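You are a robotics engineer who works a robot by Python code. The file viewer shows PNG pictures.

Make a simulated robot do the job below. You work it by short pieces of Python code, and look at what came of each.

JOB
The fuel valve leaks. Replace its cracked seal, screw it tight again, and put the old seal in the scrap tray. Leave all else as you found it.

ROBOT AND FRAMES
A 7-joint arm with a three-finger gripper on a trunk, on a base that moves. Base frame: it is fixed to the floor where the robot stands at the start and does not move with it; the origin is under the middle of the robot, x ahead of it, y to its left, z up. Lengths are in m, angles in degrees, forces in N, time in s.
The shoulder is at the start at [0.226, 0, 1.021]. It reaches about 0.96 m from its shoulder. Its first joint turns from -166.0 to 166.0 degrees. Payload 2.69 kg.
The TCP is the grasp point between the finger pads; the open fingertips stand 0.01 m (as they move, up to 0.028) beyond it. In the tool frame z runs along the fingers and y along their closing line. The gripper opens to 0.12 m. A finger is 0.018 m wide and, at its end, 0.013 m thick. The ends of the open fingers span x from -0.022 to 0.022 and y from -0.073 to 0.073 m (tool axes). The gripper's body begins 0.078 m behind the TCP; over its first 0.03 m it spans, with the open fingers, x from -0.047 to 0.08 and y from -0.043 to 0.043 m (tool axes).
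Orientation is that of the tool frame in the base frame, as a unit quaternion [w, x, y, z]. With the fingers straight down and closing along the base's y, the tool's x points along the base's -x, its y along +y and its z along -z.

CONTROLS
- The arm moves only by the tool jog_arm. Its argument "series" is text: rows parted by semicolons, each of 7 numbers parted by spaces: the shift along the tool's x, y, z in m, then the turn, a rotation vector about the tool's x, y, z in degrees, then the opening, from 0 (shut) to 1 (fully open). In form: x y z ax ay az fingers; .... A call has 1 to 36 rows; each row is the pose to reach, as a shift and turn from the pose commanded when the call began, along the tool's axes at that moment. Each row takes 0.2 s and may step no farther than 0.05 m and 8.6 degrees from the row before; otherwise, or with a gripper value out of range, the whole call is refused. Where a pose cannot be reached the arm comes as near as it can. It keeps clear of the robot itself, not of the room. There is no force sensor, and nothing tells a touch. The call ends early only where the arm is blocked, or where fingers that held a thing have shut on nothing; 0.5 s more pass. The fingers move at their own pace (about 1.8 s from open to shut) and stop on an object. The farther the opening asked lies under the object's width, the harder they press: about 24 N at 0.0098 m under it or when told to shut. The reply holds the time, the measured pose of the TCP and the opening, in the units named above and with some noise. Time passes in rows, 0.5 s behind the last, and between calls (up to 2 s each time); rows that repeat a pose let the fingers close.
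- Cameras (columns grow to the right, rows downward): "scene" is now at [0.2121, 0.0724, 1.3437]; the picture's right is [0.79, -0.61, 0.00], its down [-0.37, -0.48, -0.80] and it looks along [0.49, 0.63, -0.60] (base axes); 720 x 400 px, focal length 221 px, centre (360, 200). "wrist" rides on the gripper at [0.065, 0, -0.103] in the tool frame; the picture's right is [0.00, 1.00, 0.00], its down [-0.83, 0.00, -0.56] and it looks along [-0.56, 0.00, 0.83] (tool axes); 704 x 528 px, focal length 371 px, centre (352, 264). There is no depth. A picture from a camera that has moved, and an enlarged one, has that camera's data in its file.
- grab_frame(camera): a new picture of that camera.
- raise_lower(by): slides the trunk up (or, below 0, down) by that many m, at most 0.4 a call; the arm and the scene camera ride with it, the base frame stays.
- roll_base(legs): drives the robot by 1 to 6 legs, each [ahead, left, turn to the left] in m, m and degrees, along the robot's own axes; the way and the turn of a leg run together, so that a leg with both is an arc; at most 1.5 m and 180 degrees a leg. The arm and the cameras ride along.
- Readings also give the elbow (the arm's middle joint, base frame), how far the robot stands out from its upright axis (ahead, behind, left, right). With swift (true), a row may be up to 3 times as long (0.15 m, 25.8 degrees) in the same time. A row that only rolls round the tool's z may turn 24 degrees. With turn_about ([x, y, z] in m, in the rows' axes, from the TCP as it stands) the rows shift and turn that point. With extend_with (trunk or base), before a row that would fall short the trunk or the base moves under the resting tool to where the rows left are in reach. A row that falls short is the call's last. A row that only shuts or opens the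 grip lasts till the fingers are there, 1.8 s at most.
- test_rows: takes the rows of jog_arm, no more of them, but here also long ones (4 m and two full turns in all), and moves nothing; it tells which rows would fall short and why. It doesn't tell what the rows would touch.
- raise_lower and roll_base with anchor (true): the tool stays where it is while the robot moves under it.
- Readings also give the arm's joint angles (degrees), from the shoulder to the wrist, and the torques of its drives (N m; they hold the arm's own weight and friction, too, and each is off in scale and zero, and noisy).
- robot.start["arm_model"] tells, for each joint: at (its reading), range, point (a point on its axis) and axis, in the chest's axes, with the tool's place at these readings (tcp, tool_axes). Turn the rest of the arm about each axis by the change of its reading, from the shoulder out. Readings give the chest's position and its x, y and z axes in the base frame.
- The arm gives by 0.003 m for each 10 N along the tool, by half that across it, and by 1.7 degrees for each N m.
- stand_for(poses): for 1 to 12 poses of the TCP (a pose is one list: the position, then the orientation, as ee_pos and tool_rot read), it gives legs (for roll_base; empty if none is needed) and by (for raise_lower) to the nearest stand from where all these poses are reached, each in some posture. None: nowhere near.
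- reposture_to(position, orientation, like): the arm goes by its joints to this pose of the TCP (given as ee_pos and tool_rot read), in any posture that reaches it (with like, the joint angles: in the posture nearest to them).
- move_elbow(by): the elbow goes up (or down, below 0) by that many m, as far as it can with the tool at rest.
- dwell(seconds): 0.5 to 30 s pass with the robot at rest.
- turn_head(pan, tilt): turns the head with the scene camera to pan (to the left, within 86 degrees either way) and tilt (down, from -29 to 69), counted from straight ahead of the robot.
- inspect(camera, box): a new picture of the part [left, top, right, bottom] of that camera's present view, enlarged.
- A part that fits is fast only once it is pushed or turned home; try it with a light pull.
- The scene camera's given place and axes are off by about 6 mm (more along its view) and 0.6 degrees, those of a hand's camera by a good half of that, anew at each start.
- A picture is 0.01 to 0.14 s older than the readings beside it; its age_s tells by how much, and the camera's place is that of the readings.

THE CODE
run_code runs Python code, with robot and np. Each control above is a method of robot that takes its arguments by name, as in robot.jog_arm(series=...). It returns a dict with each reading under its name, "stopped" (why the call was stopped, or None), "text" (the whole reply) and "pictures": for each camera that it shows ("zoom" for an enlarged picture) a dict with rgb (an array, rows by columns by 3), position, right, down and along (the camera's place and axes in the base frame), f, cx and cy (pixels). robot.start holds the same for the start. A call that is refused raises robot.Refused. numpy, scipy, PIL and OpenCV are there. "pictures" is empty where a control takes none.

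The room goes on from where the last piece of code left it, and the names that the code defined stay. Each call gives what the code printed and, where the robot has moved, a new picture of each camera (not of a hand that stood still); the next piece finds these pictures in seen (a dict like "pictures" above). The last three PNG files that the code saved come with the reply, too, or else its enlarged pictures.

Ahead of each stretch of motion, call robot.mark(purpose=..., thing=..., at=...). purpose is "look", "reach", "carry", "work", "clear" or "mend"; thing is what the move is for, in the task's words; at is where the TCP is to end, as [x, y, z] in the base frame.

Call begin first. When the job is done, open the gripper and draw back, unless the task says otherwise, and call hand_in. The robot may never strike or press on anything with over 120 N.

Request:
begin()

```text
The code runs in /workdir/runs/start0.
t: 0.0
ee_pos: [0.54, -0.0173, 1.041]
tool_rot: [0.0, -0.001, 1.0, 0.0]
grip_width: 0.1201
joint angles: [-70.0, 116.3, 58.0, 122.9, 50.3, 99.1, 116.2]
joint torques: [-1.81, 9.32, -8.13, -5.24, -0.1, 0.13, -0.05]
elbow: [0.3622, 0.2862, 1.1979]
trunk travel left (down, up): [-0.598, 0.015]
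robot x, y, heading: [-0.0003, 0.0026, -0.2]
stands out: [0.59, 0.306, 0.355, 0.306]
chest position: [0.1256, 0.0007, 1.0226]
chest axes: [[1.0, 0.0, 0.0], [0.0, 1.0, 0.0], [0.0, 0.0, 1.0]]
head pan, tilt: [52.2, 37.0]
at 0 s; pictures: scene, wrist
```

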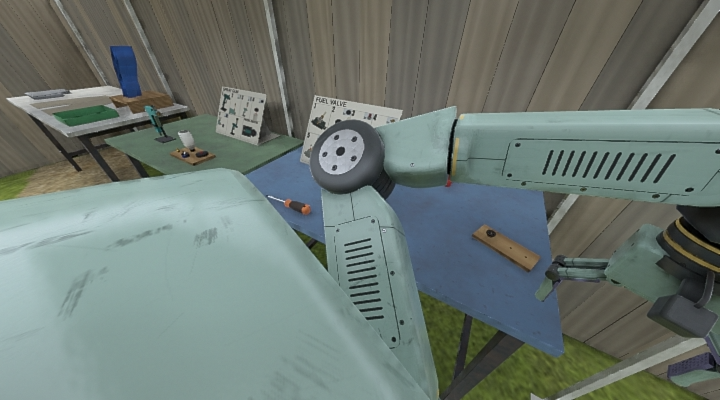

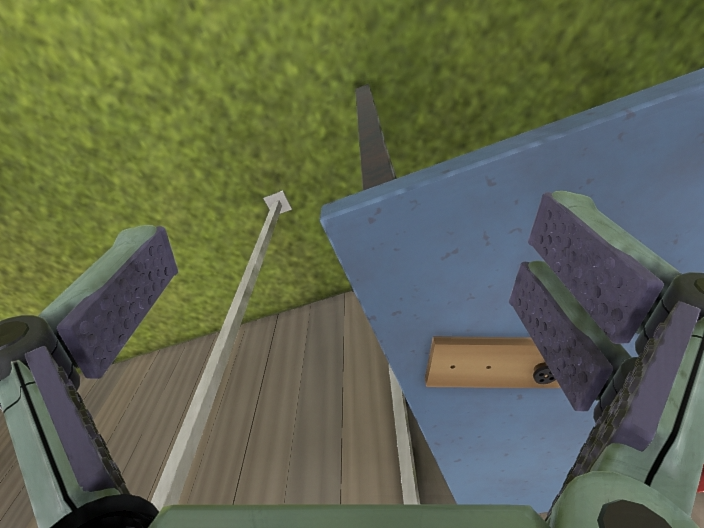

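```python
print(robot.start.keys())
for k,v in robot.start.items():
    if k not in('pictures',): print(k, v)
for k,p in robot.start['pictures'].items():
    print(k,{a:b for a,b in p.items() if a!='rgb'})
from PIL import Image
r=robot.inspect(camera='scene',box=[280,80,440,170])
r=robot.inspect(camera='scene',box=[440,200,580,280])
r=robot.inspect(camera='scene',box=[120,80,300,180])
```

```text
dict_keys(['stopped', 'text', 't', 'ee_pos', 'tool_rot', 'grip_width', 'joint angles', 'joint torques', 'elbow', 'trunk travel left (down, up)', 'robot x, y, heading', 'stands out', 'chest position', 'chest axes', 'head pan, tilt', 'pictures', 'arm_model'])
stopped None
text t: 0.0
ee_pos: [0.54, -0.0173, 1.041]
tool_rot: [0.0, -0.001, 1.0, 0.0]
grip_width: 0.1201
joint angles: [-70.0, 116.3, 58.0, 122.9, 50.3, 99.1, 116.2]
joint torques: [-1.81, 9.32, -8.13, -5.24, -0.1, 0.13, -0.05]
elbow: [0.3622, 0.2862, 1.1979]
trunk travel left (down, up): [-0.598, 0.015]
robot x, y, heading: [-0.0003, 0.0026, -0.2]
stands out: [0.59, 0.306, 0.355, 0.306]
chest position: [0.1256, 0.0007, 1.0226]
chest axes: [[1.0, 0.0, 0.0], [0.0, 1.0, 0.0], [0.0, 0.0, 1.0]]
head pan, tilt: [52.2, 37.0]
t 0.0
ee_pos [0.54, -0.0173, 1.041]
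tool_rot [0.0, -0.001, 1.0, 0.0]
grip_width 0.1201
joint angles [-70.0, 116.3, 58.0, 122.9, 50.3, 99.1, 116.2]
joint torques [-1.81, 9.32, -8.13, -5.24, -0.1, 0.13, -0.05]
elbow [0.3622, 0.2862, 1.1979]
trunk travel left (down, up) [-0.598, 0.015]
robot x, y, heading [-0.0003, 0.0026, -0.2]
stands out [0.59, 0.306, 0.355, 0.306]
chest position [0.1256, 0.0007, 1.0226]
chest axes [[1.0, 0.0, 0.0], [0.0, 1.0, 0.0], [0.0, 0.0, 1.0]]
head pan, tilt [52.2, 37.0]
arm_model {'at': [-70.0, 116.34, 58.0, 122.89, 50.31, 99.07, 116.17], 'range': [[-164.0, 164.0], [-66.0, 124.0], [-147.0, 147.0], [2.0, 147.0], [-164.0, 164.0], [-115.0, 115.0], [-172.0, 172.0]], 'point': [[0.1, 0.0, 0.1], [0.1, 0.0, 0.0], [0.1331, 0.0909, 0.0479], [0.2356, 0.2851, 0.1765], [0.3086, 0.1982, 0.2169], [0.4151, -0.0188, 0.2555], [0.4151, -0.0188, 0.1855]], 'axis': [[0.0, 0.0, -1.0], [0.9397, -0.342, 0.0], [0.3065, 0.8421, 0.4437], [0.6266, 0.1724, -0.76], [0.4352, -0.8864, 0.1578], [0.8976, 0.4407, -0.0002], [-0.0001, -0.0003, -1.0]], 'slides': [False, False, False, False, False, False, False], 'tcp': [0.4151, -0.0189, 0.0201], 'tool_axes': [[-1.0, 0.0003, 0.0001], [0.0003, 1.0, -0.0003], [-0.0001, -0.0003, -1.0]]}
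scene {'position': array([0.2121, 0.0724, 1.3437]), 'right': array([ 0.7902, -0.6129,  0.    ]), 'down': array([-0.3688, -0.4755, -0.7987]), 'along': array([ 0.4895,  0.6311, -0.6017]), 'f': 220.7, 'cx': 360.0, 'cy': 200.0, 'age_s': 0.035}
wrist {'position': array([ 0.4778, -0.0181,  1.1444]), 'right': array([-5.7e-03,  1.0e+00,  2.0e-04]), 'down': array([0.8317, 0.0046, 0.5552]), 'along': array([ 0.5552,  0.0034, -0.8317]), 'f': 371.3, 'cx': 352.0, 'cy': 264.0, 'age_s': 0.024}
at 0 s; pictures: 002_zoom.png, 003_zoom.png, 004_zoom.png
```

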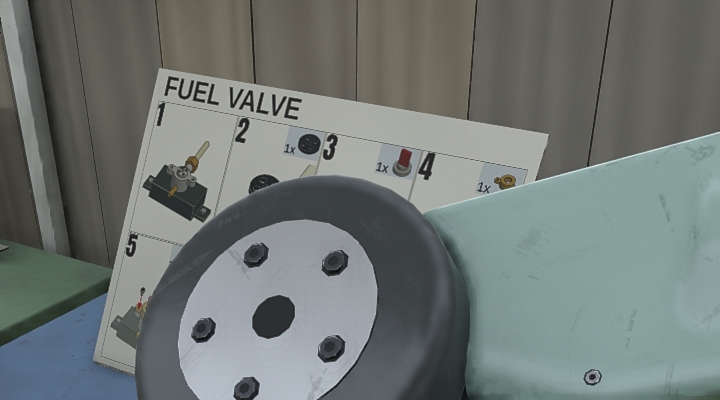

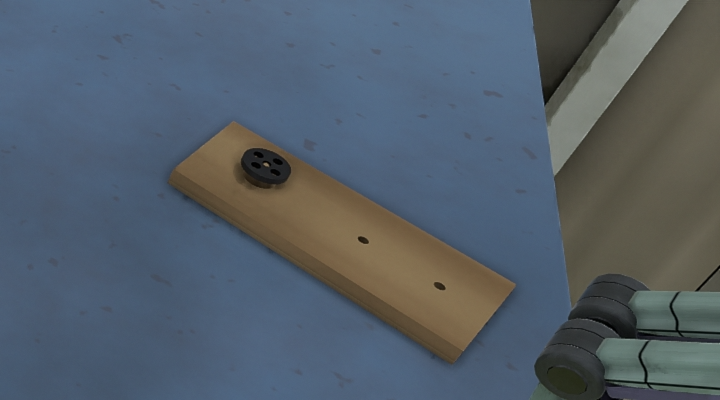

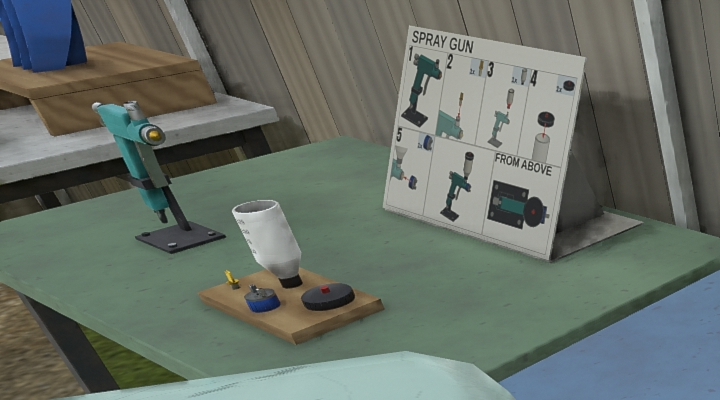

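```python
import numpy as np, cv2
from scipy.spatial.transform import Rotation as R
def ray(p,u,v):
    d=np.array(p['along'])+np.array(p['right'])*(u-p['cx'])/p['f']+np.array(p['down'])*(v-p['cy'])/p['f']
    return np.array(p['position']),d/np.linalg.norm(d)
def onz(p,u,v,z):
    o,d=ray(p,u,v); return o+d*(z-o[2])/d[2]
def tri(*rays):
    A=np.zeros((3,3));b=np.zeros(3)
    for o,d in rays:
        M=np.eye(3)-np.outer(d,d);A+=M;b+=M@o
    x=np.linalg.solve(A,b)
    return x,[float(np.linalg.norm(np.cross(x-o,d))) for o,d in rays]
def proj(p,x):
    d=np.array(x)-p['position']; z=d@p['along']
    return np.array([p['cx']+p['f']*(d@p['right'])/z,p['cy']+p['f']*(d@p['down'])/z])
np.set_printoptions(precision=4,suppress=True)
S=robot.start['pictures']['scene'];W=robot.start['pictures']['wrist']
print(tri(ray(S,563,352),ray(W,321,217)))
print(tri(ray(S,440+515/720*140,200+285/400*78+1),ray(W,426,387)))
print(tri(ray(S,440+266/720*140,200+165/400*78+1),ray(W,544,374)))
print(tri(ray(S,440+440/720*140,200+286/400*78+1),ray(W,452,367)))
r=robot.inspect(camera='scene',box=[240,160,380,238]); print(r['pictures']['zoom'].keys(), {a:b for a,b in r['pictures']['zoom'].items() if a!='rgb'})
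r=robot.inspect(camera='wrist',box=[400,310,580,420])
r=robot.inspect(camera='wrist',box=[604,428,704,528])
```

```text
(array([ 0.6293, -0.0429,  0.843 ]), [0.002415463423172178, 0.002415463423172224])
(array([0.8674, 0.0781, 0.8378]), [0.0018415681747211644, 0.0018415681747212143])
(array([0.8133, 0.2011, 0.8644]), [0.00016944398675371896, 0.0001694439867537819])
(array([0.8238, 0.1028, 0.8446]), [0.0007031421880688237, 0.0007031421880688465])
dict_keys(['position', 'right', 'down', 'along', 'f', 'cx', 'cy', 'age_s', 'rgb']) {'position': array([0.2121, 0.0724, 1.3437]), 'right': array([ 0.7902, -0.6129,  0.    ]), 'down': array([-0.3688, -0.4755, -0.7987]), 'along': array([ 0.4895,  0.6311, -0.6017]), 'f': 1131.8, 'cx': 616.4, 'cy': 205.1, 'age_s': 0.035}
at 0 s; pictures: 005_zoom.png, 006_zoom.png, 007_zoom.png
```

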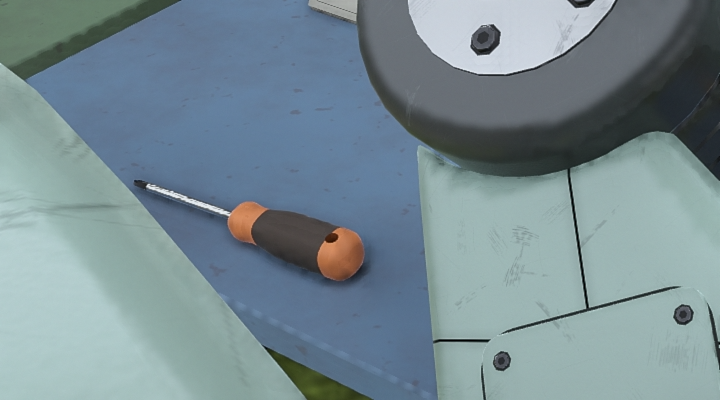

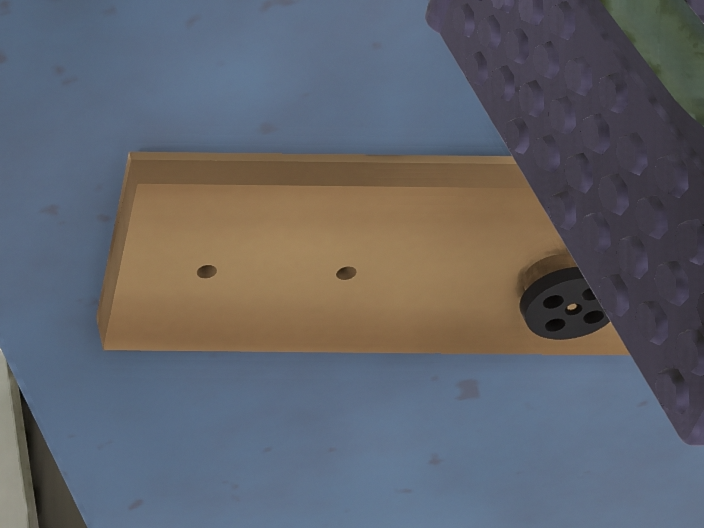

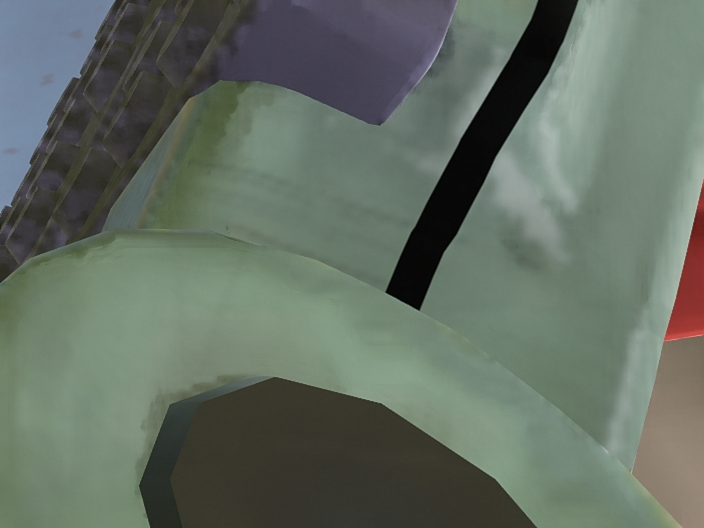

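```python
z=0.835
for n,(p,u,v) in dict(c=(W,321,217),e=(W,704,78),side=(W,455,505),sc=(S,563,352),se=(S,410,280),se2=(S,300,228),sl=(S,247,175),sl2=(S,300,150),sr=(S,545,200),tip=(S,267,195),butt=(S,310,211),pl=(S,301,162),red=(S,449,184),boardA=(S,473,234),boardB=(S,485,224)).items():
    print(n,onz(p,u,v,z))
```

```text
c [ 0.6323 -0.0458  0.835 ]
e [0.5149 0.2465 0.835 ]
side [1.1957 0.1682 0.835 ]
sc [ 0.6371 -0.0425  0.835 ]
se [0.5174 0.255  0.835 ]
se2 [0.377 0.606 0.835]
sl [0.3382 1.0662 0.835 ]
sl2 [0.6452 1.1671 0.835 ]
sr [1.1859 0.1716 0.835 ]
tip [0.3558 0.857  0.835 ]
butt [0.4437 0.6642 0.835 ]
pl [0.5866 1.0333 0.835 ]
red [0.9931 0.4638 0.835 ]
boardA [0.7998 0.2437 0.835 ]
boardB [0.8748 0.244  0.835 ]
at 0 s; pictures: none, as the robot has not moved
```

```python
robot.mark(purpose='reach',thing='fuel valve',at=[0.60,0.41,1.04])
r=robot.roll_base(legs=[[0.125,0.21,21.7]]);print(r['text'])
r=robot.turn_head(pan=0,tilt=45);print(r['text'])
```

```text
t: 2.3
ee_pos: [0.5934, 0.4089, 1.0422]
tool_rot: [-0.001, -0.19, 0.982, 0.0]
grip_width: 0.1201
joint angles: [-70.0, 116.3, 58.0, 122.9, 50.3, 99.1, 116.2]
joint torques: [-1.6, 9.76, -8.01, -4.97, 0.02, 0.18, -0.08]
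elbow: [0.3153, 0.6251, 1.1989]
trunk travel left (down, up): [-0.598, 0.015]
robot x, y, heading: [0.0862, 0.2248, 21.9]
stands out: [0.589, 0.306, 0.354, 0.306]
chest position: [0.2019, 0.2703, 1.022]
chest axes: [[0.9276, 0.3737, 0.0002], [-0.3737, 0.9276, 0.0003], [-0.0001, -0.0003, 1.0]]
head pan, tilt: [52.2, 37.0]
t: 3.9
ee_pos: [0.5927, 0.4083, 1.0416]
tool_rot: [-0.001, -0.19, 0.982, 0.0]
grip_width: 0.1201
joint angles: [-70.0, 116.3, 58.0, 122.9, 50.3, 99.1, 116.2]
joint torques: [-1.87, 9.38, -8.0, -5.26, -0.09, 0.14, -0.04]
elbow: [0.3153, 0.6251, 1.1989]
trunk travel left (down, up): [-0.598, 0.015]
robot x, y, heading: [0.0863, 0.2253, 22.0]
stands out: [0.59, 0.306, 0.355, 0.306]
chest position: [0.2012, 0.2723, 1.0215]
chest axes: [[0.9274, 0.374, 0.0], [-0.374, 0.9274, 0.0], [0.0, 0.0, 1.0]]
head pan, tilt: [0.1, 44.9]
at 4 s; pictures: scene, wrist
```

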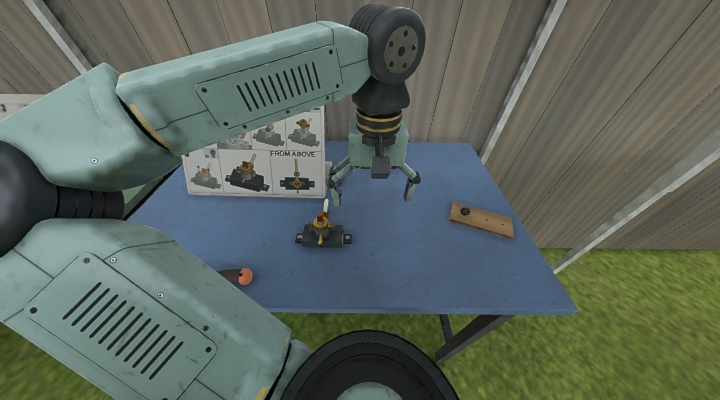

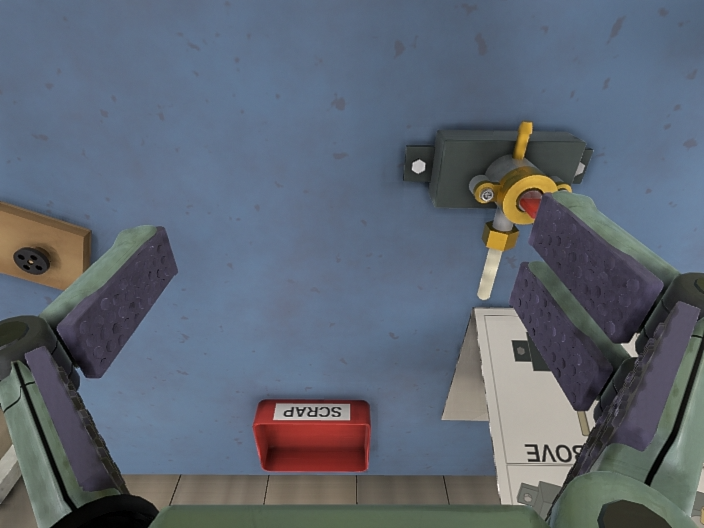

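```python
S1=seen['scene'];W1=seen['wrist']
def zoom(cam,box):
    return robot.inspect(camera=cam,box=[float(b) for b in box])['pictures']['zoom']
zs1=zoom('scene',[270,192,378,252])
zw1=zoom('wrist',[450,140,590,245])
zp1=zoom('scene',[180,110,340,200])
```

```text
at 4 s; pictures: 011_zoom.png, 012_zoom.png, 013_zoom.png
```

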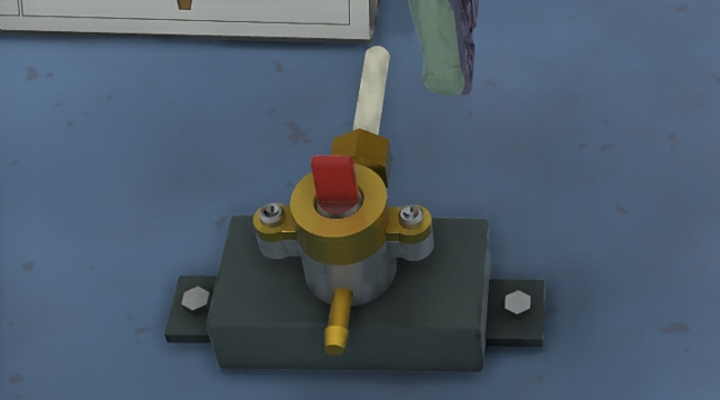

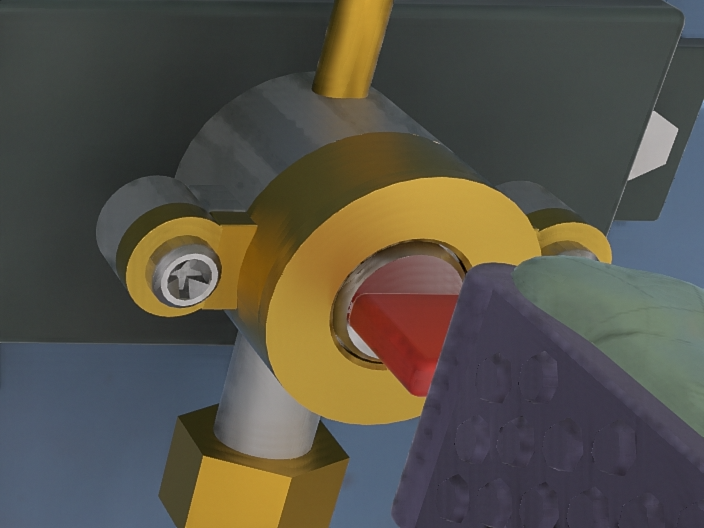

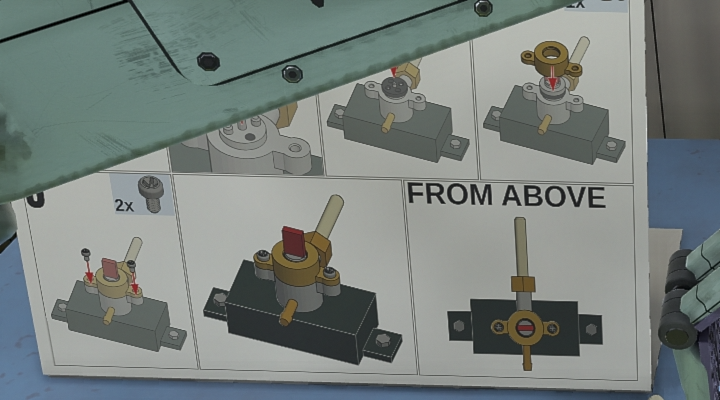

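```python
a=zoom('scene',[212,118,272,152])
a=zoom('scene',[250,108,326,150])
a=zoom('scene',[182,146,262,194])
```

```text
at 4 s; pictures: 014_zoom.png, 015_zoom.png, 016_zoom.png
```

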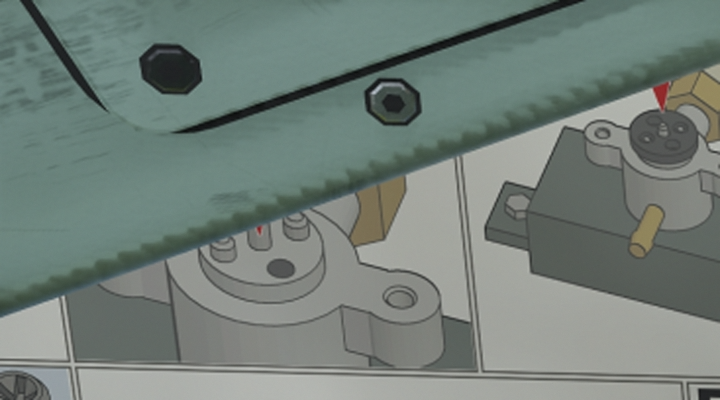

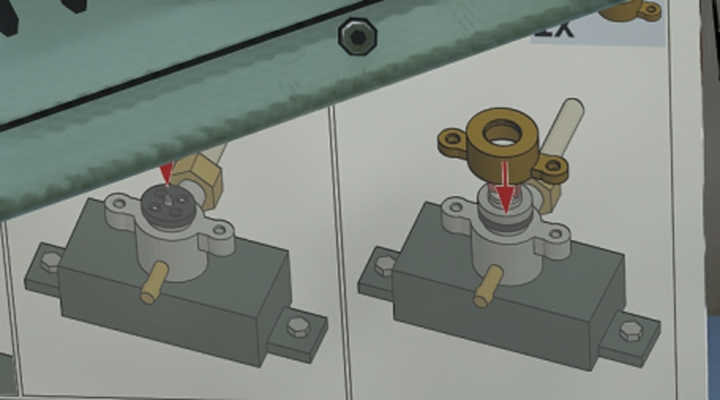

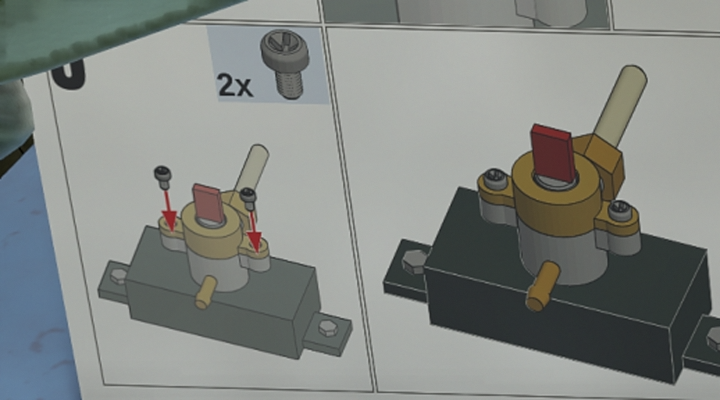

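```python
zb1=zoom('scene',[440,196,524,243])
zb2=zoom('wrist',[0,215,110,297])
a=zoom('scene',[262,152,334,196])
```

```text
at 4 s; pictures: 017_zoom.png, 018_zoom.png, 019_zoom.png
```

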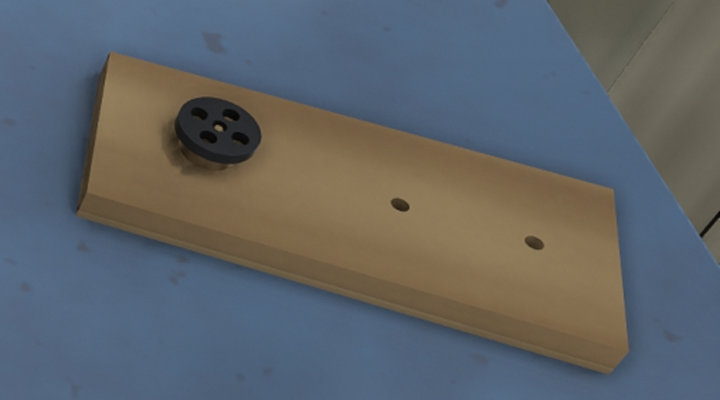

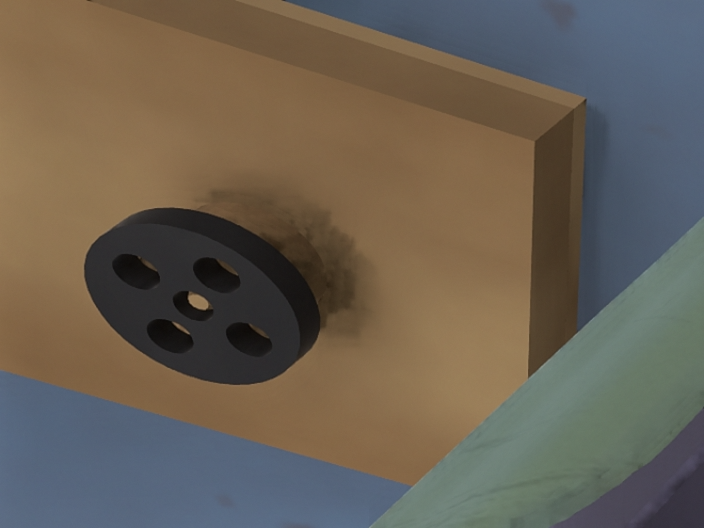

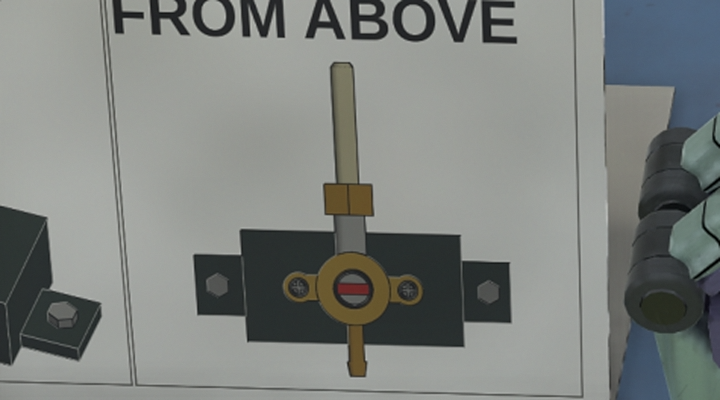

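```python
TH=np.radians(21.9)
RT=R.from_euler('z',TH).as_matrix()
def T(x): return RT.T@np.array(x)
def B(x): return RT@np.array(x)
def t3(*a):
    x,e=tri(*a); return T(x),np.round(e,4)
print('screwR',t3(ray(zs1,412,212),ray(zw1,190,279)))
print('boltR',t3(ray(zs1,518,300),ray(W1,419,167)))
print('captop',t3(ray(zs1,339,197),ray(zw1,402,301)))
print('lever top far right',t3(ray(zs1,353,156),ray(zw1,418,395)))
print('nozzle',t3(ray(zs1,335,346),ray(W1,527,123)))
print('hose end',t3(ray(zs1,378,52),ray(W1,484,296)))
print('seal',t3(ray(zb1,218,125),ray(zb2,193,305)))
for i in range(6):
    r=robot.grab_frame(camera='wrist');p=r['pictures']['wrist'];print(p['position'],p['right'],p['along'])
print(r['text'],r.keys())
print(W1['position'],zw1['position'],zb2['position'])
print(T(S1['position']))
a=zoom('wrist',[468,180,508,210])
a=zoom('scene',[200,255,272,295]);zsd=a
```

```text
screwR (array([0.7329, 0.2452, 0.9237]), array([0.0007, 0.0007]))
boltR (array([0.7337, 0.2097, 0.8693]), array([0.0005, 0.0005]))
captop (array([0.7328, 0.2696, 0.9314]), array([0., 0.]))
lever top far right (array([0.7344, 0.2629, 0.9524]), array([0.0009, 0.0009]))
nozzle (array([0.6949, 0.2709, 0.8964]), array([0.0005, 0.0005]))
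hose end (array([0.8306, 0.2691, 0.9051]), array([0.0005, 0.0005]))
seal (array([ 0.8126, -0.1111,  0.8836]), array([0.001, 0.001]))
[0.5333 0.3854 1.145 ] [-0.3792  0.9253 -0.0003] [ 0.5146  0.2105 -0.8312]
[0.5333 0.3854 1.145 ] [-0.3792  0.9253 -0.0003] [ 0.5146  0.2105 -0.8312]
[0.5333 0.3854 1.145 ] [-0.3792  0.9253 -0.0003] [ 0.5146  0.2105 -0.8312]
[0.5333 0.3854 1.145 ] [-0.3792  0.9253 -0.0003] [ 0.5146  0.2105 -0.8312]
[0.5333 0.3854 1.145 ] [-0.3792  0.9253 -0.0003] [ 0.5146  0.2105 -0.8312]
[0.5333 0.3854 1.145 ] [-0.3792  0.9253 -0.0003] [ 0.5146  0.2105 -0.8312]
taken dict_keys(['stopped', 'text', 'taken', 'pictures'])
[0.5333 0.3854 1.145 ] [0.5333 0.3854 1.145 ] [0.5333 0.3854 1.145 ]
[0.4034 0.1774 1.3314]
at 4 s; pictures: 026_zoom.png, 027_zoom.png
```

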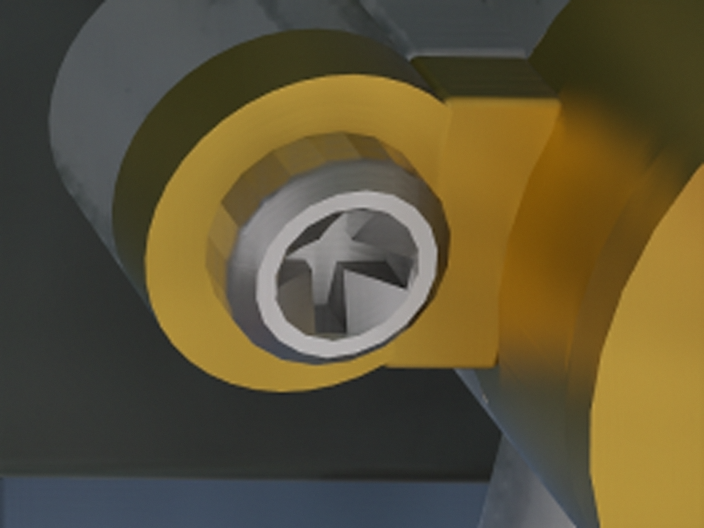

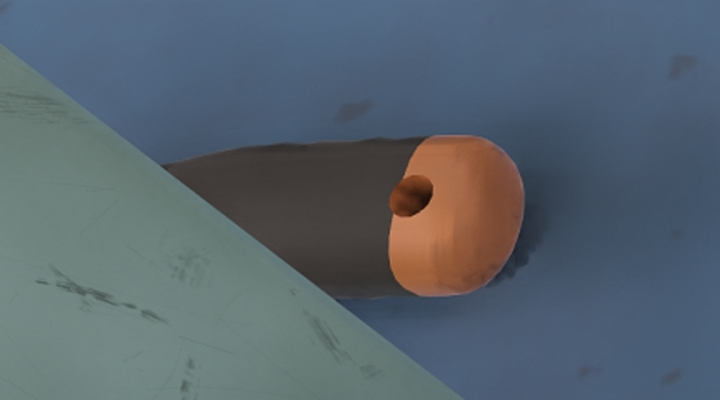

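```python
import os,json
print(sorted(os.listdir('.')))
print(Image.open('003_zoom.png').info)
print(Image.open('006_zoom.png').info)
```

```text
['.link', '.mark', '.new', '.shown', 'now.json', 'pics', 'printed.txt']
Traceback (most recent call last):
  File "code9", line 4, in <module>
    print(Image.open('003_zoom.png').info)
          ~~~~~~~~~~^^^^^^^^^^^^^^^^
FileNotFoundError: [Errno 2] No such file or directory: '003_zoom.png'
at 4 s; pictures: none, as the robot has not moved
```

```python
print(sorted(os.listdir('pics')))
for f in ['003_zoom.png','006_zoom.png']:
    if os.path.exists('pics/'+f): print(Image.open('pics/'+f).info)
```

```text
['000_scene.json', '000_scene.png', '000_wrist.json', '000_wrist.png', '001_scene.json', '001_scene.png', '001_wrist.json', '001_wrist.png', '002_zoom.json', '002_zoom.png', '003_zoom.json', '003_zoom.png', '004_zoom.json', '004_zoom.png', '005_zoom.json', '005_zoom.png', '006_zoom.json', '006_zoom.png', '007_zoom.json', '007_zoom.png', '010_scene.json', '010_scene.png', '010_wrist.json', '010_wrist.png', '011_zoom.json', '011_zoom.png', '012_zoom.json', '012_zoom.png', '013_zoom.json', '013_zoom.png', '014_zoom.json', '014_zoom.png', '015_zoom.json', '015_zoom.png', '016_zoom.json', '016_zoom.png', '017_zoom.json', '017_zoom.png', '018_zoom.json', '018_zoom.png', '019_zoom.json', '019_zoom.png', '020_wrist.json', '020_wrist.png', '021_wrist.json', '021_wrist.png', '022_wrist.json', '022_wrist.png', '023_wrist.json', '023_wrist.png', '024_wrist.json', '024_wrist.png', '025_wrist.json', '025_wrist.png', '026_zoom.json', '026_zoom.png', '027_zoom.json', '027_zoom.png']
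{}
{}
at 4 s; pictures: none, as the robot has not moved
```

```python
print(open('pics/003_zoom.json').read())
def load(name):
    p=json.load(open(f'pics/{name}.json'))
    for k in ('position','right','down','along'): p[k]=np.array(p[k])
    p['rgb']=np.array(Image.open(f'pics/{name}.png').convert('RGB')); return p
z2,z3,z5,z6=[load(f'00{i}_zoom') for i in (2,3,5,6)]
from scipy.optimize import least_squares
def Rc(p):
    M=np.array([p['right'],p['down'],p['along']]).T
    U,_,Vt=np.linalg.svd(M); return U@Vt
VIEWS={};OBS=[]
def addview(name,cam,p): VIEWS[name]=(cam,np.array(p['position']),Rc(p))
def ob(view,p,**pts):
    for k,(u,v,*s) in pts.items():
        OBS.append((view,k,(u-p['cx'])/p['f'],(v-p['cy'])/p['f'],(s[0] if s else 1.5)/p['f']))
addview('S0','scene',S);addview('W0','wrist',W);addview('S1','scene',S1);addview('W1','wrist',W1)
ob('S0',z3,seal=(266,164),h1=(363,240),h2=(440,286),bFR=(515,285),bFL=(233,121),bNRb=(453,363,3))
ob('W0',z6,seal=(573.5,308.5),h1=(346,273),h2=(207,271.5),bFR=(104,350),bNR=(137,184),bNRb=(129,152,2))
ob('S1',zb1,seal=(218,125.5),h1=(400,204.5),h2=(534,242.5),bFR=(614,189),bFL=(109,53),bNR=(629,350),bNL=(87,193),bNRb=(611,375,2),bNLb=(78,217,3))
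ob('W1',zb2,seal=(193,305),bNL=(535,142),bNLb=(586,99))
ob('S1',zs1,screwR=(412,211),boltR=(518,300),captop=(339,197,3))
ob('W1',zw1,screwR=(190,279),captop=(402,301,3))
ob('W1',W1,boltR=(419,167,.7))
ob('S0',z5,sdhole=(331,237.5));ob('S1',zsd,sdhole=(411,196,2))
def BA(extra=None,verbose=True,sp=0.0005,sr=0.12):
    names=sorted({o[1] for o in OBS}); vs=list(VIEWS)
    P0=[]
    for n in names:
        rs=[]
        for v,k,a,b,s in OBS:
            if k==n:
                _,o,M=VIEWS[v]; d=M@np.array([a,b,1]); rs.append((o,d/np.linalg.norm(d)))
        if len(rs)>1: P0.append(tri(*rs)[0])
        else: o,d=rs[0]; P0.append(o+d*(0.9-o[2])/d[2])
    P0=np.array(P0)
    def unpack(x):
        m={'wrist':x[:6],'scene':x[6:12]}; cams={}
        for i,v in enumerate(vs):
            c,o,M=VIEWS[v]; e=x[12+6*i:18+6*i]
            cams[v]=(o+M@m[c][:3]+e[:3], M@R.from_rotvec(m[c][3:]+e[3:]).as_matrix())
        return m,cams,dict(zip(names,x[12+6*len(vs):].reshape(-1,3)))
    def res(x):
        m,cams,P=unpack(x); r=[]
        for v,k,a,b,s in OBS:
            o,M=cams[v]; q=M.T@(P[k]-o); r+=[(q[0]/q[2]-a)/s,(q[1]/q[2]-b)/s]
        r+=list(x[:6]/np.r_[.002,.002,.003,[np.radians(.25)]*3])+list(x[6:12]/np.r_[.004,.004,.006,[np.radians(.45)]*3])
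        for i,v in enumerate(vs):
            k=4 if v in('S0','W0') else 1
            r+=list(x[12+6*i:18+6*i]/np.r_[sp*k,sp*k,sp,[np.radians(sr)]*3])
        r+=list((x[12+6*len(vs):]-P0.ravel())/0.3)
        if extra: r+=extra({k:T(v) for k,v in P.items()})
        return np.array(r)
    sol=least_squares(res,np.r_[np.zeros(12+6*len(vs)),P0.ravel()],x_scale=0.001)
    m,cams,P=unpack(sol.x)
    sd=np.sqrt(np.diag(np.linalg.inv(sol.jac.T@sol.jac)))
    if verbose:
        print('cost',sol.cost,'n',len(OBS))
        for i,c in enumerate(m): print(c,m[c][:3]*1000,np.degrees(m[c][3:]),'sd',sd[6*i:6*i+3]*1000,np.degrees(sd[6*i+3:6*i+6]))
        for i,n in enumerate(names): print(n,T(P[n]),np.round(sd[12+6*len(vs)+3*i:][:3]*1000,1))
        for i,o in enumerate(OBS):
            if np.abs(sol.fun[2*i:2*i+2]).max()>2.5: print('big',o[:2],sol.fun[2*i:2*i+2])
    return m,cams,P
MNT,CAMS,PTS=BA(lambda P:[(P[k][2]-P['h1'][2])/0.0003 for k in('h2','bFR','bFL','bNR','bNL')]+[(P['bNRb'][2]-P['bNLb'][2])/0.0003])
```

```text
{"position": [0.2121, 0.0724, 1.3437], "right": [0.7902, -0.6129, 0.0], "down": [-0.3688, -0.4755, -0.7987], "along": [0.4895, 0.6311, -0.6017], "f": 1103.5, "cx": -390.0, "cy": 0.0, "age_s": 0.035}
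cost 4.625532170314243 n 32
wrist [-0.7914 -0.3496  0.5012] [0.0267 0.2702 0.0571] sd [1.7669 1.8292 2.6353] [0.2253 0.1924 0.1771]
scene [-2.0262 -0.2329 -4.3386] [-0.0197  0.1052 -0.1296] sd [2.897  2.8993 3.5031] [0.2738 0.2897 0.2229]
bFL [ 0.8629 -0.0967  0.8649] [3.5 2.5 3.3]
bFR [ 0.8011 -0.2439  0.8649] [3.5 2.6 3.3]
bNL [ 0.7986 -0.0705  0.8649] [3.  2.2 3.3]
bNLb [ 0.7983 -0.0702  0.8534] [3.1 2.3 3.4]
bNR [ 0.7372 -0.2176  0.8649] [3.1 2.5 3.3]
bNRb [ 0.7365 -0.2174  0.8534] [3.3 2.5 3.4]
boltR [0.7341 0.2109 0.8672] [3.  2.8 5.6]
captop [0.7339 0.2716 0.9281] [2.7 3.7 5.2]
h1 [ 0.7942 -0.1711  0.8649] [3.2 2.5 3.3]
h2 [ 0.7788 -0.2078  0.8649] [3.3 2.5 3.3]
screwR [0.7337 0.2469 0.9217] [2.7 3.2 5. ]
sdhole [0.6188 0.4307 0.8919] [3.3 5.  6.7]
seal [ 0.8169 -0.1158  0.8773] [3.2 2.4 3.2]
at 4 s; pictures: none, as the robot has not moved
```

```python
def cc(view,p):
    o,M=CAMS[view]; q=dict(p); q.update(position=o,right=M[:,0],down=M[:,1],along=M[:,2]); return q
def cm(cam,p):
    M=Rc(p);o=np.array(p['position'])+M@MNT[cam][:3];M=M@R.from_rotvec(MNT[cam][3:]).as_matrix()
    q=dict(p); q.update(position=o,right=M[:,0],down=M[:,1],along=M[:,2]); return q
c=cc('S0',z5)
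for n,u,v,z in [('tip',135,182,.855),('tip',135,182,.862),('tip',135,182,.87),('neck',230,214,.868),('butt',357,260,.87),('bulb',340,254,.87),('collar',248,222,.869)]: print(n,T(onz(c,u,v,z)))
c=cc('S1',zsd)
for n,u,v,z in [('butt',522,214,.87),('top',440,135,.87),('bot',420,296,.87),('top2',250,146,.87),('top3',170,164,.87)]: print(n,T(onz(c,u,v,z)))
c=cc('S1',S1)
for n,u,v,z in [('edge',280,308,.853),('edge',575,310,.853),('placardL',190,194,.853),('placardR',324,197,.853)]: print(n,T(onz(c,u,v,z)))
c=cc('S1',zs1)
for n,u,v,z in [('sL',271,211,.9217),('sR',412,211,.9217),('capl',291,197,.928),('capr',387,197,.928),('sRl',398,214,.92),('sRr',426,214,.92),('boltL',195,298,.867),('boltR',518,300,.867),('levl',312,158,.95),('levr',354,158,.95)]: print(n,T(onz(c,u,v,z)))
c=cc('W1',W1)
for n,u,v,z in [('tray1',258,400,.853),('tray2',370,400,.853),('tray3',253,423,.885),('tray4',368,471,.885),('tray5',262,471,.885)]: print(n,T(onz(c,u,v,z)))
im=Image.fromarray(z5['rgb']).crop((120,160,380,300)).resize((1300,700),Image.LANCZOS);im.save('a.png')
print(T([0.0863,0.2253,0]),T([0.5927, 0.4083, 1.0416]))
```

```text
tip [0.6277 0.636  0.855 ]
tip [0.6219 0.6267 0.862 ]
tip [0.6153 0.6162 0.87  ]
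neck [0.6241 0.532  0.868 ]
butt [0.6287 0.4214 0.87  ]
bulb [0.6278 0.4352 0.87  ]
collar [0.623  0.5136 0.869 ]
butt [0.6255 0.4171 0.87  ]
top [0.6443 0.4422 0.87  ]
bot [0.6069 0.4325 0.87  ]
top2 [0.6414 0.4841 0.87  ]
top3 [0.637  0.5002 0.87  ]
edge [0.5653 0.3443 0.853 ]
edge [ 0.5636 -0.2653  0.853 ]
placardL [0.9067 0.7178 0.853 ]
placardR [0.8954 0.2923 0.853 ]
sL [0.7333 0.2972 0.9217]
sR [0.7336 0.2467 0.9217]
capl [0.7346 0.2894 0.928 ]
capr [0.7348 0.2552 0.928 ]
sRl [0.7335 0.2519 0.92  ]
sRr [0.7336 0.2418 0.92  ]
boltL [0.7345 0.3352 0.867 ]
boltR [0.7341 0.2108 0.867 ]
levl [0.7339 0.2788 0.95  ]
levr [0.734  0.2643 0.95  ]
tray1 [1.0377 0.0454 0.853 ]
tray2 [1.0373 0.185  0.853 ]
tray3 [1.0369 0.0462 0.885 ]
tray4 [1.1447 0.1848 0.885 ]
tray5 [1.1448 0.0432 0.885 ]
[0.1641 0.1769 0.    ] [0.7022 0.1578 1.0416]
at 4 s; pictures: a.png
```

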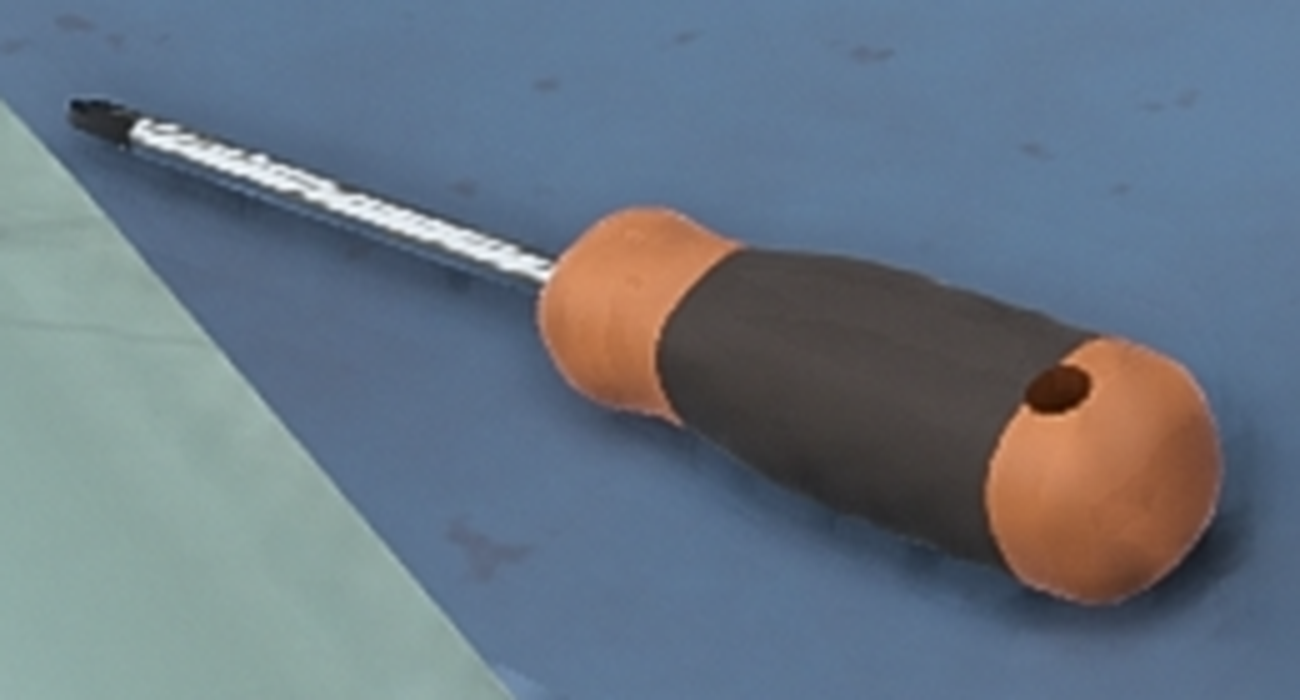

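```python
def q2R(q): return R.from_quat([q[1],q[2],q[3],q[0]]).as_matrix()
def R2q(M):
    q=R.from_matrix(M).as_quat(); return [float(q[3]),float(q[0]),float(q[1]),float(q[2])]
def Rz(a): return R.from_euler('z',a,degrees=True).as_matrix()
def Ry(a): return R.from_euler('y',a,degrees=True).as_matrix()
def Rx(a): return R.from_euler('x',a,degrees=True).as_matrix()
DOWN=np.diag([-1.,1,-1])
# commanded pose, table frame
CP=T([0.593,0.4086,1.0419]); CR=RT.T@q2R([-0.0005,-0.19,0.982,0]); CG=1.0
def rowstr(poses,p0=None,R0=None):
    p0=CP if p0 is None else p0; R0=CR if R0 is None else R0
    out=[]
    for p,M,g in poses:
        d=R0.T@(p-p0); rv=np.degrees(R.from_matrix(R0.T@M).as_rotvec())
        out.append(' '.join(['%.5f'%v for v in d]+['%.3f'%v for v in rv]+['%.4f'%g]))
    return '; '.join(out)
def Rscrew(psi,al): return Rz(psi)@Ry(-al)@DOWN
def Rpick(al): return Rz(90)@Ry(-(90-al))@DOWN
print(Rscrew(0,60),Rpick(60))
def trial(back,al,psis,dy=0,sy=0.247):
    sh=np.array([back,-dy,0]);poses=[]
    Rp=Rpick(al);g=np.array([0.625,0.46,0.87])
    poses.append((g-0.016*Rp[:,2]+sh+[0,0,.08],Rp,.5));poses.append((g-0.016*Rp[:,2]+sh,Rp,.5));poses.append((g-0.016*Rp[:,2]+sh+[0,0,.12],Rp,.5))
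    for ps in psis:
        M=Rscrew(ps,al);poses.append((np.array([0.734,sy,0.92+0.16])-0.016*M[:,2]+sh,M,.5))
    return robot.test_rows(series=rowstr(poses))
for back in (0,0.1,0.2):
    r=trial(back,60,list(range(-120,121,15)));print(back,r['text'])
print(r.keys())
```

```text
[[-0.5    0.     0.866]
 [ 0.     1.     0.   ]
 [-0.866  0.    -0.5  ]] [[-0.    -1.     0.   ]
 [-0.866  0.     0.5  ]
 [-0.5    0.    -0.866]]
0 would fall short: row 4, 5, 6, 7, 8, 9, 11, 12, 13, 14, 15, 16, 17, 18, 19, 20 (row 4: joint 6, 7 at its end (1 is at the shoulder); short by 0.085 m and 76.0 degrees; another posture of the arm reaches the last pose; with extend_with the robot looks for a place from which the rows are in reach)
0.1 would fall short: row 4, 5, 6, 7, 8, 9, 10, 16, 17, 18, 19, 20 (row 4: joint 6, 7 at its end (1 is at the shoulder); short by 0.094 m and 84.0 degrees; another posture of the arm reaches the last pose; with extend_with the robot looks for a place from which the rows are in reach)
0.2 would fall short: row 4, 5, 6, 7, 8, 9, 10, 17, 18, 19, 20 (row 4: joint 6, 7 at its end (1 is at the shoulder); short by 0.106 m and 94.0 degrees; another posture of the arm reaches the last pose; with extend_with the robot looks for a place from which the rows are in reach)
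dict_keys(['stopped', 'text', 'would fall short', 'pictures'])
at 4 s; pictures: scene, wrist
```

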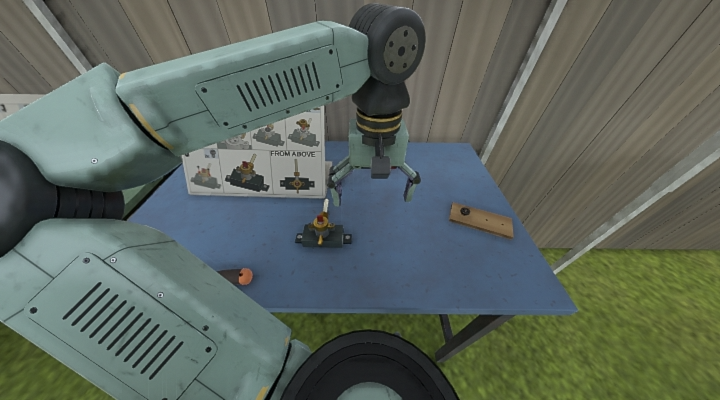

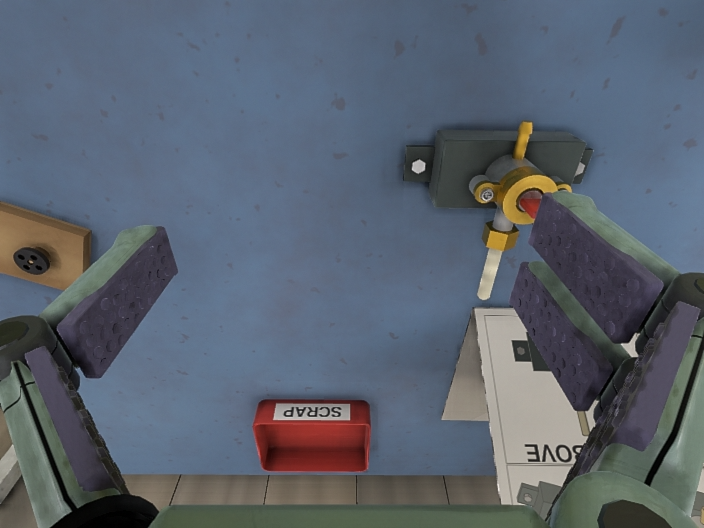

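```python
def Rscrew(psi,al): return Rz(psi)@Ry(-al)@DOWN@Rz(180)
AM=robot.start['arm_model'];Q0=np.array(AM['at']);AX=np.array(AM['axis']);AX/=np.linalg.norm(AX,axis=1)[:,None];PT=np.array(AM['point']);RNG=np.array(AM['range'])
def rod(a,t):
    K=np.array([[0,-a[2],a[1]],[a[2],0,-a[0]],[-a[1],a[0],0]]);return np.eye(3)+np.sin(t)*K+(1-np.cos(t))*K@K
def FK(q):
    M=np.eye(3);t=np.zeros(3);pts=[];axs=[]
    for i in range(7):
        pts.append(M@PT[i]+t);axs.append(M@AX[i])
        Ri=rod(AX[i],np.radians(q[i]-Q0[i]));t=t+M@(PT[i]-Ri@PT[i]);M=M@Ri
    return M@np.array(AM['tcp'])+t,M@np.array(AM['tool_axes']).T,np.array(pts),np.array(axs)
print(FK(np.zeros(7)))
for al in (55,70,90):
  for back in (0.1,0.2,0.3):
    r=trial(back,al,list(range(-90,121,15)));print(al,back,r['text'][:170])
```

```text
(array([ 0.1   , -0.0001, -0.9553]), array([[-1.,  0., -0.],
       [ 0.,  1.,  0.],
       [ 0.,  0., -1.]]), array([[ 0.1   ,  0.    ,  0.1   ],
       [ 0.1   ,  0.    ,  0.    ],
       [ 0.1   , -0.    , -0.1079],
       [ 0.1353,  0.    , -0.36  ],
       [ 0.1   , -0.    , -0.4751],
       [ 0.1   ,  0.    , -0.7199],
       [ 0.1   , -0.    , -0.7899]]), array([[ 0.    ,  0.    , -1.    ],
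       [ 0.    , -1.    ,  0.    ],
       [ 0.    , -0.    , -1.    ],
       [-0.    , -1.    ,  0.    ],
       [ 0.    ,  0.    , -1.    ],
       [-0.0001, -1.    , -0.    ],
       [-0.    ,  0.    , -1.    ]]))
55 0.1 would fall short: row 10, 11, 12, 13, 14, 15, 16, 17, 18 (row 10: joint 6, 7 at its end (1 is at the shoulder); short by 0.001 m and 136.0 degrees; another posture of the
55 0.2 would fall short: row 10, 11, 12, 13, 14, 15, 16, 17, 18 (row 10: joint 6, 7 at its end (1 is at the shoulder); short by 0.001 m and 152.0 degrees; another posture of the
55 0.3 would fall short: row 4, 10, 11, 12, 13, 14, 15, 16, 17, 18 (row 4: joint 6 at its end (1 is at the shoulder); short by 0.037 m and 15.0 degrees; no clear posture reaches
70 0.1 would fall short: row 10, 11, 12, 13, 14, 15, 16, 17, 18 (row 10: joint 2, 6, 7 at its end (1 is at the shoulder); short by 0.001 m and 131.0 degrees; another posture of 
70 0.2 would fall short: row 10, 11, 12, 13, 14, 15, 16, 17, 18 (row 10: joint 6, 7 at its end (1 is at the shoulder); short by 0.001 m and 148.0 degrees; another posture of the
70 0.3 would fall short: row 4, 10, 11, 12, 13, 14, 15, 16, 17, 18 (row 4: joint 6 at its end (1 is at the shoulder); short by 0.066 m and 28.0 degrees; no clear posture reaches
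90 0.1 would fall short: row 9, 10, 11, 12, 13, 14, 15, 16, 17, 18 (row 9: joint 4 at its end (1 is at the shoulder); short by 0.004 m and 6.0 degrees; another posture of the ar
90 0.2 would fall short: row 9, 10, 11, 12, 13, 14, 15, 16, 17, 18 (row 9: the arm would meet the robot's body; short by 0.001 m and 4.0 degrees; another posture of the arm reac
90 0.3 would fall short: row 4, 10, 11, 12, 13, 14, 15, 16, 17, 18 (row 4: joint 6 at its end (1 is at the shoulder); short by 0.112 m and 47.0 degrees; no clear posture reaches
at 4 s; pictures: scene, wrist
```

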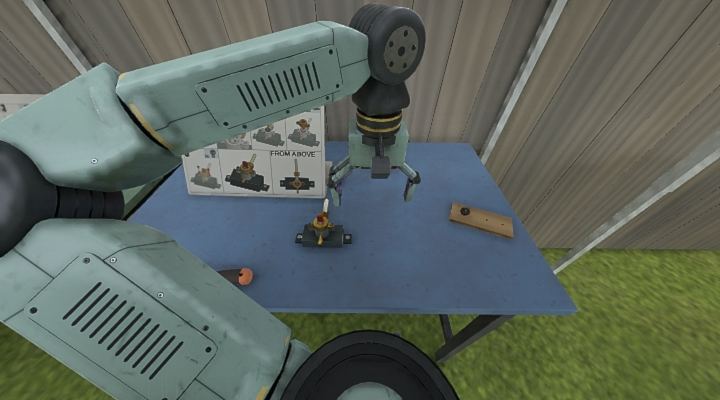

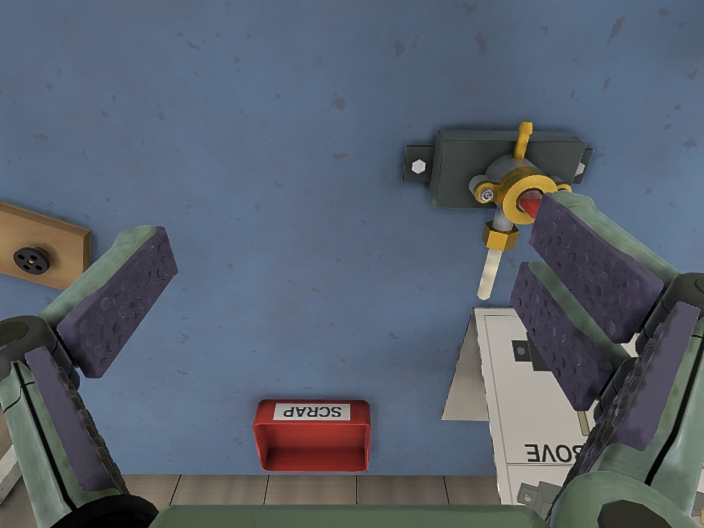

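```python
def rowstr(poses,p0=None,R0=None):
    p0=CP if p0 is None else p0; R0=CR if R0 is None else R0
    out=[];prev=np.zeros(3)
    for p,M,g in poses:
        d=R0.T@(p-p0); rv=np.degrees(R.from_matrix(R0.T@M).as_rotvec()); n=np.linalg.norm(rv)
        if n>1e-6:
            rv=min([rv+k*360*rv/n for k in(-1,0,1)],key=lambda c:np.linalg.norm(c-prev))
        prev=rv
        out.append(' '.join(['%.5f'%v for v in d]+['%.3f'%v for v in rv]+['%.4f'%g]))
    return '; '.join(out)
ps=list(range(-90,121,15));print({i+4:p for i,p in enumerate(ps)})
for al in (50,60,75,90):
  for back in (0,0.1,0.2):
   for dy in (0,0.15):
    r=trial(back,al,ps,dy);print(al,back,dy,r['text'][17:150])
```

```text
{4: -90, 5: -75, 6: -60, 7: -45, 8: -30, 9: -15, 10: 0, 11: 15, 12: 30, 13: 45, 14: 60, 15: 75, 16: 90, 17: 105, 18: 120}
50 0 0  row 9, 14, 15, 16, 17, 18 (row 9: the arm would meet the robot's body; short by 0.001 m and 8.0 degrees; another posture of the arm 
50 0 0.15  row 1, 2, 3, 4, 8, 13, 14, 15, 16, 17, 18 (row 1: the arm would meet the robot's body; short by 0.02 m and 10.0 degrees; another pos
50 0.1 0  row 10, 15, 16, 17, 18 (row 10: the arm would meet the robot's body; short by 0.002 m and 12.0 degrees; another posture of the arm r
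50 0.1 0.15  row 3, 13, 14, 15, 16, 17, 18 (row 3: the arm would meet the robot's body; short by 0.007 m and 0.0 degrees; another posture of the 
50 0.2 0  row 15, 16, 17, 18 (row 15: joint 2, 6 at its end (1 is at the shoulder); short by 0.003 m and 5.0 degrees; another posture of the a
50 0.2 0.15  row 14, 15, 16, 17, 18 (row 14: joint 2, 6 at its end (1 is at the shoulder); short by 0.002 m and 6.0 degrees; no clear posture rea
60 0 0  row 8, 9, 10, 11, 12, 13, 14, 15, 16, 17, 18 (row 8: the arm would meet the robot's body; short by 0.002 m and 7.0 degrees; another 
60 0 0.15  row 2, 3, 8, 9, 10, 11, 12, 13, 14, 15, 16, 17, 18 (row 2: joint 4 at its end (1 is at the shoulder); short by 0.067 m and 0.0 degre
60 0.1 0  row 14, 15, 16, 17, 18 (row 14: joint 2, 6 at its end (1 is at the shoulder); short by 0.002 m and 7.0 degrees; another posture of t
60 0.1 0.15  row 13, 14, 15, 16, 17, 18 (row 13: joint 2, 6 at its end (1 is at the shoulder); short by 0.003 m and 13.0 degrees; another posture
60 0.2 0  row 15, 16, 17, 18 (row 15: joint 2, 6 at its end (1 is at the shoulder); short by 0.003 m and 14.0 degrees; another posture of the 
60 0.2 0.15  row 14, 15, 16, 17, 18 (row 14: joint 2, 6 at its end (1 is at the shoulder); short by 0.003 m and 14.0 degrees; no clear posture re
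75 0 0  row 9, 10, 11, 12, 13, 14, 15, 16, 17, 18 (row 9: joint 4 at its end (1 is at the shoulder); short by 0.005 m and 19.0 degrees; anot
75 0 0.15  row 2, 7, 8, 9, 10, 11, 12, 13, 14, 15, 16, 17, 18 (row 2: joint 4 at its end (1 is at the shoulder); short by 0.021 m and 0.0 degre
75 0.1 0  row 9, 10, 11, 12, 13, 14, 15, 16, 17, 18 (row 9: the arm would meet the robot's body; short by 0.003 m and 15.0 degrees; another po
75 0.1 0.15  row 9, 10, 11, 12, 13, 14, 15, 16, 17, 18 (row 9: joint 4 at its end (1 is at the shoulder); short by 0.006 m and 17.0 degrees; no c
75 0.2 0  row 14, 15, 16, 17, 18 (row 14: joint 2, 6 at its end (1 is at the shoulder); short by 0.002 m and 5.0 degrees; another posture of t
75 0.2 0.15  row 13, 14, 15, 16, 17, 18 (row 13: joint 2, 6 at its end (1 is at the shoulder); short by 0.002 m and 5.0 degrees; no clear posture
90 0 0  row 8, 9, 10, 11, 12, 13, 14, 15, 16, 17, 18 (row 8: joint 4 at its end (1 is at the shoulder); short by 0.004 m and 7.0 degrees; an
90 0 0.15  row 7, 8, 9, 10, 11, 12, 13, 14, 15, 16, 17, 18 (row 7: joint 4 at its end (1 is at the shoulder); short by 0.007 m and 18.0 degrees
90 0.1 0  row 9, 10, 11, 12, 13, 14, 15, 16, 17, 18 (row 9: joint 4 at its end (1 is at the shoulder); short by 0.004 m and 6.0 degrees; anoth
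90 0.1 0.15  row 8, 9, 10, 11, 12, 13, 14, 15, 16, 17, 18 (row 8: joint 4 at its end (1 is at the shoulder); short by 0.003 m and 13.0 degrees; a
90 0.2 0  row 9 (row 9: the arm would meet the robot's body; short by 0.001 m and 4.0 degrees; another posture of the arm reaches the last pos
90 0.2 0.15  row 18 (row 18: joint 5, 6 at its end (1 is at the shoulder); short by 0.004 m and 26.0 degrees; no clear posture reaches the last p
at 4 s; pictures: scene, wrist
```

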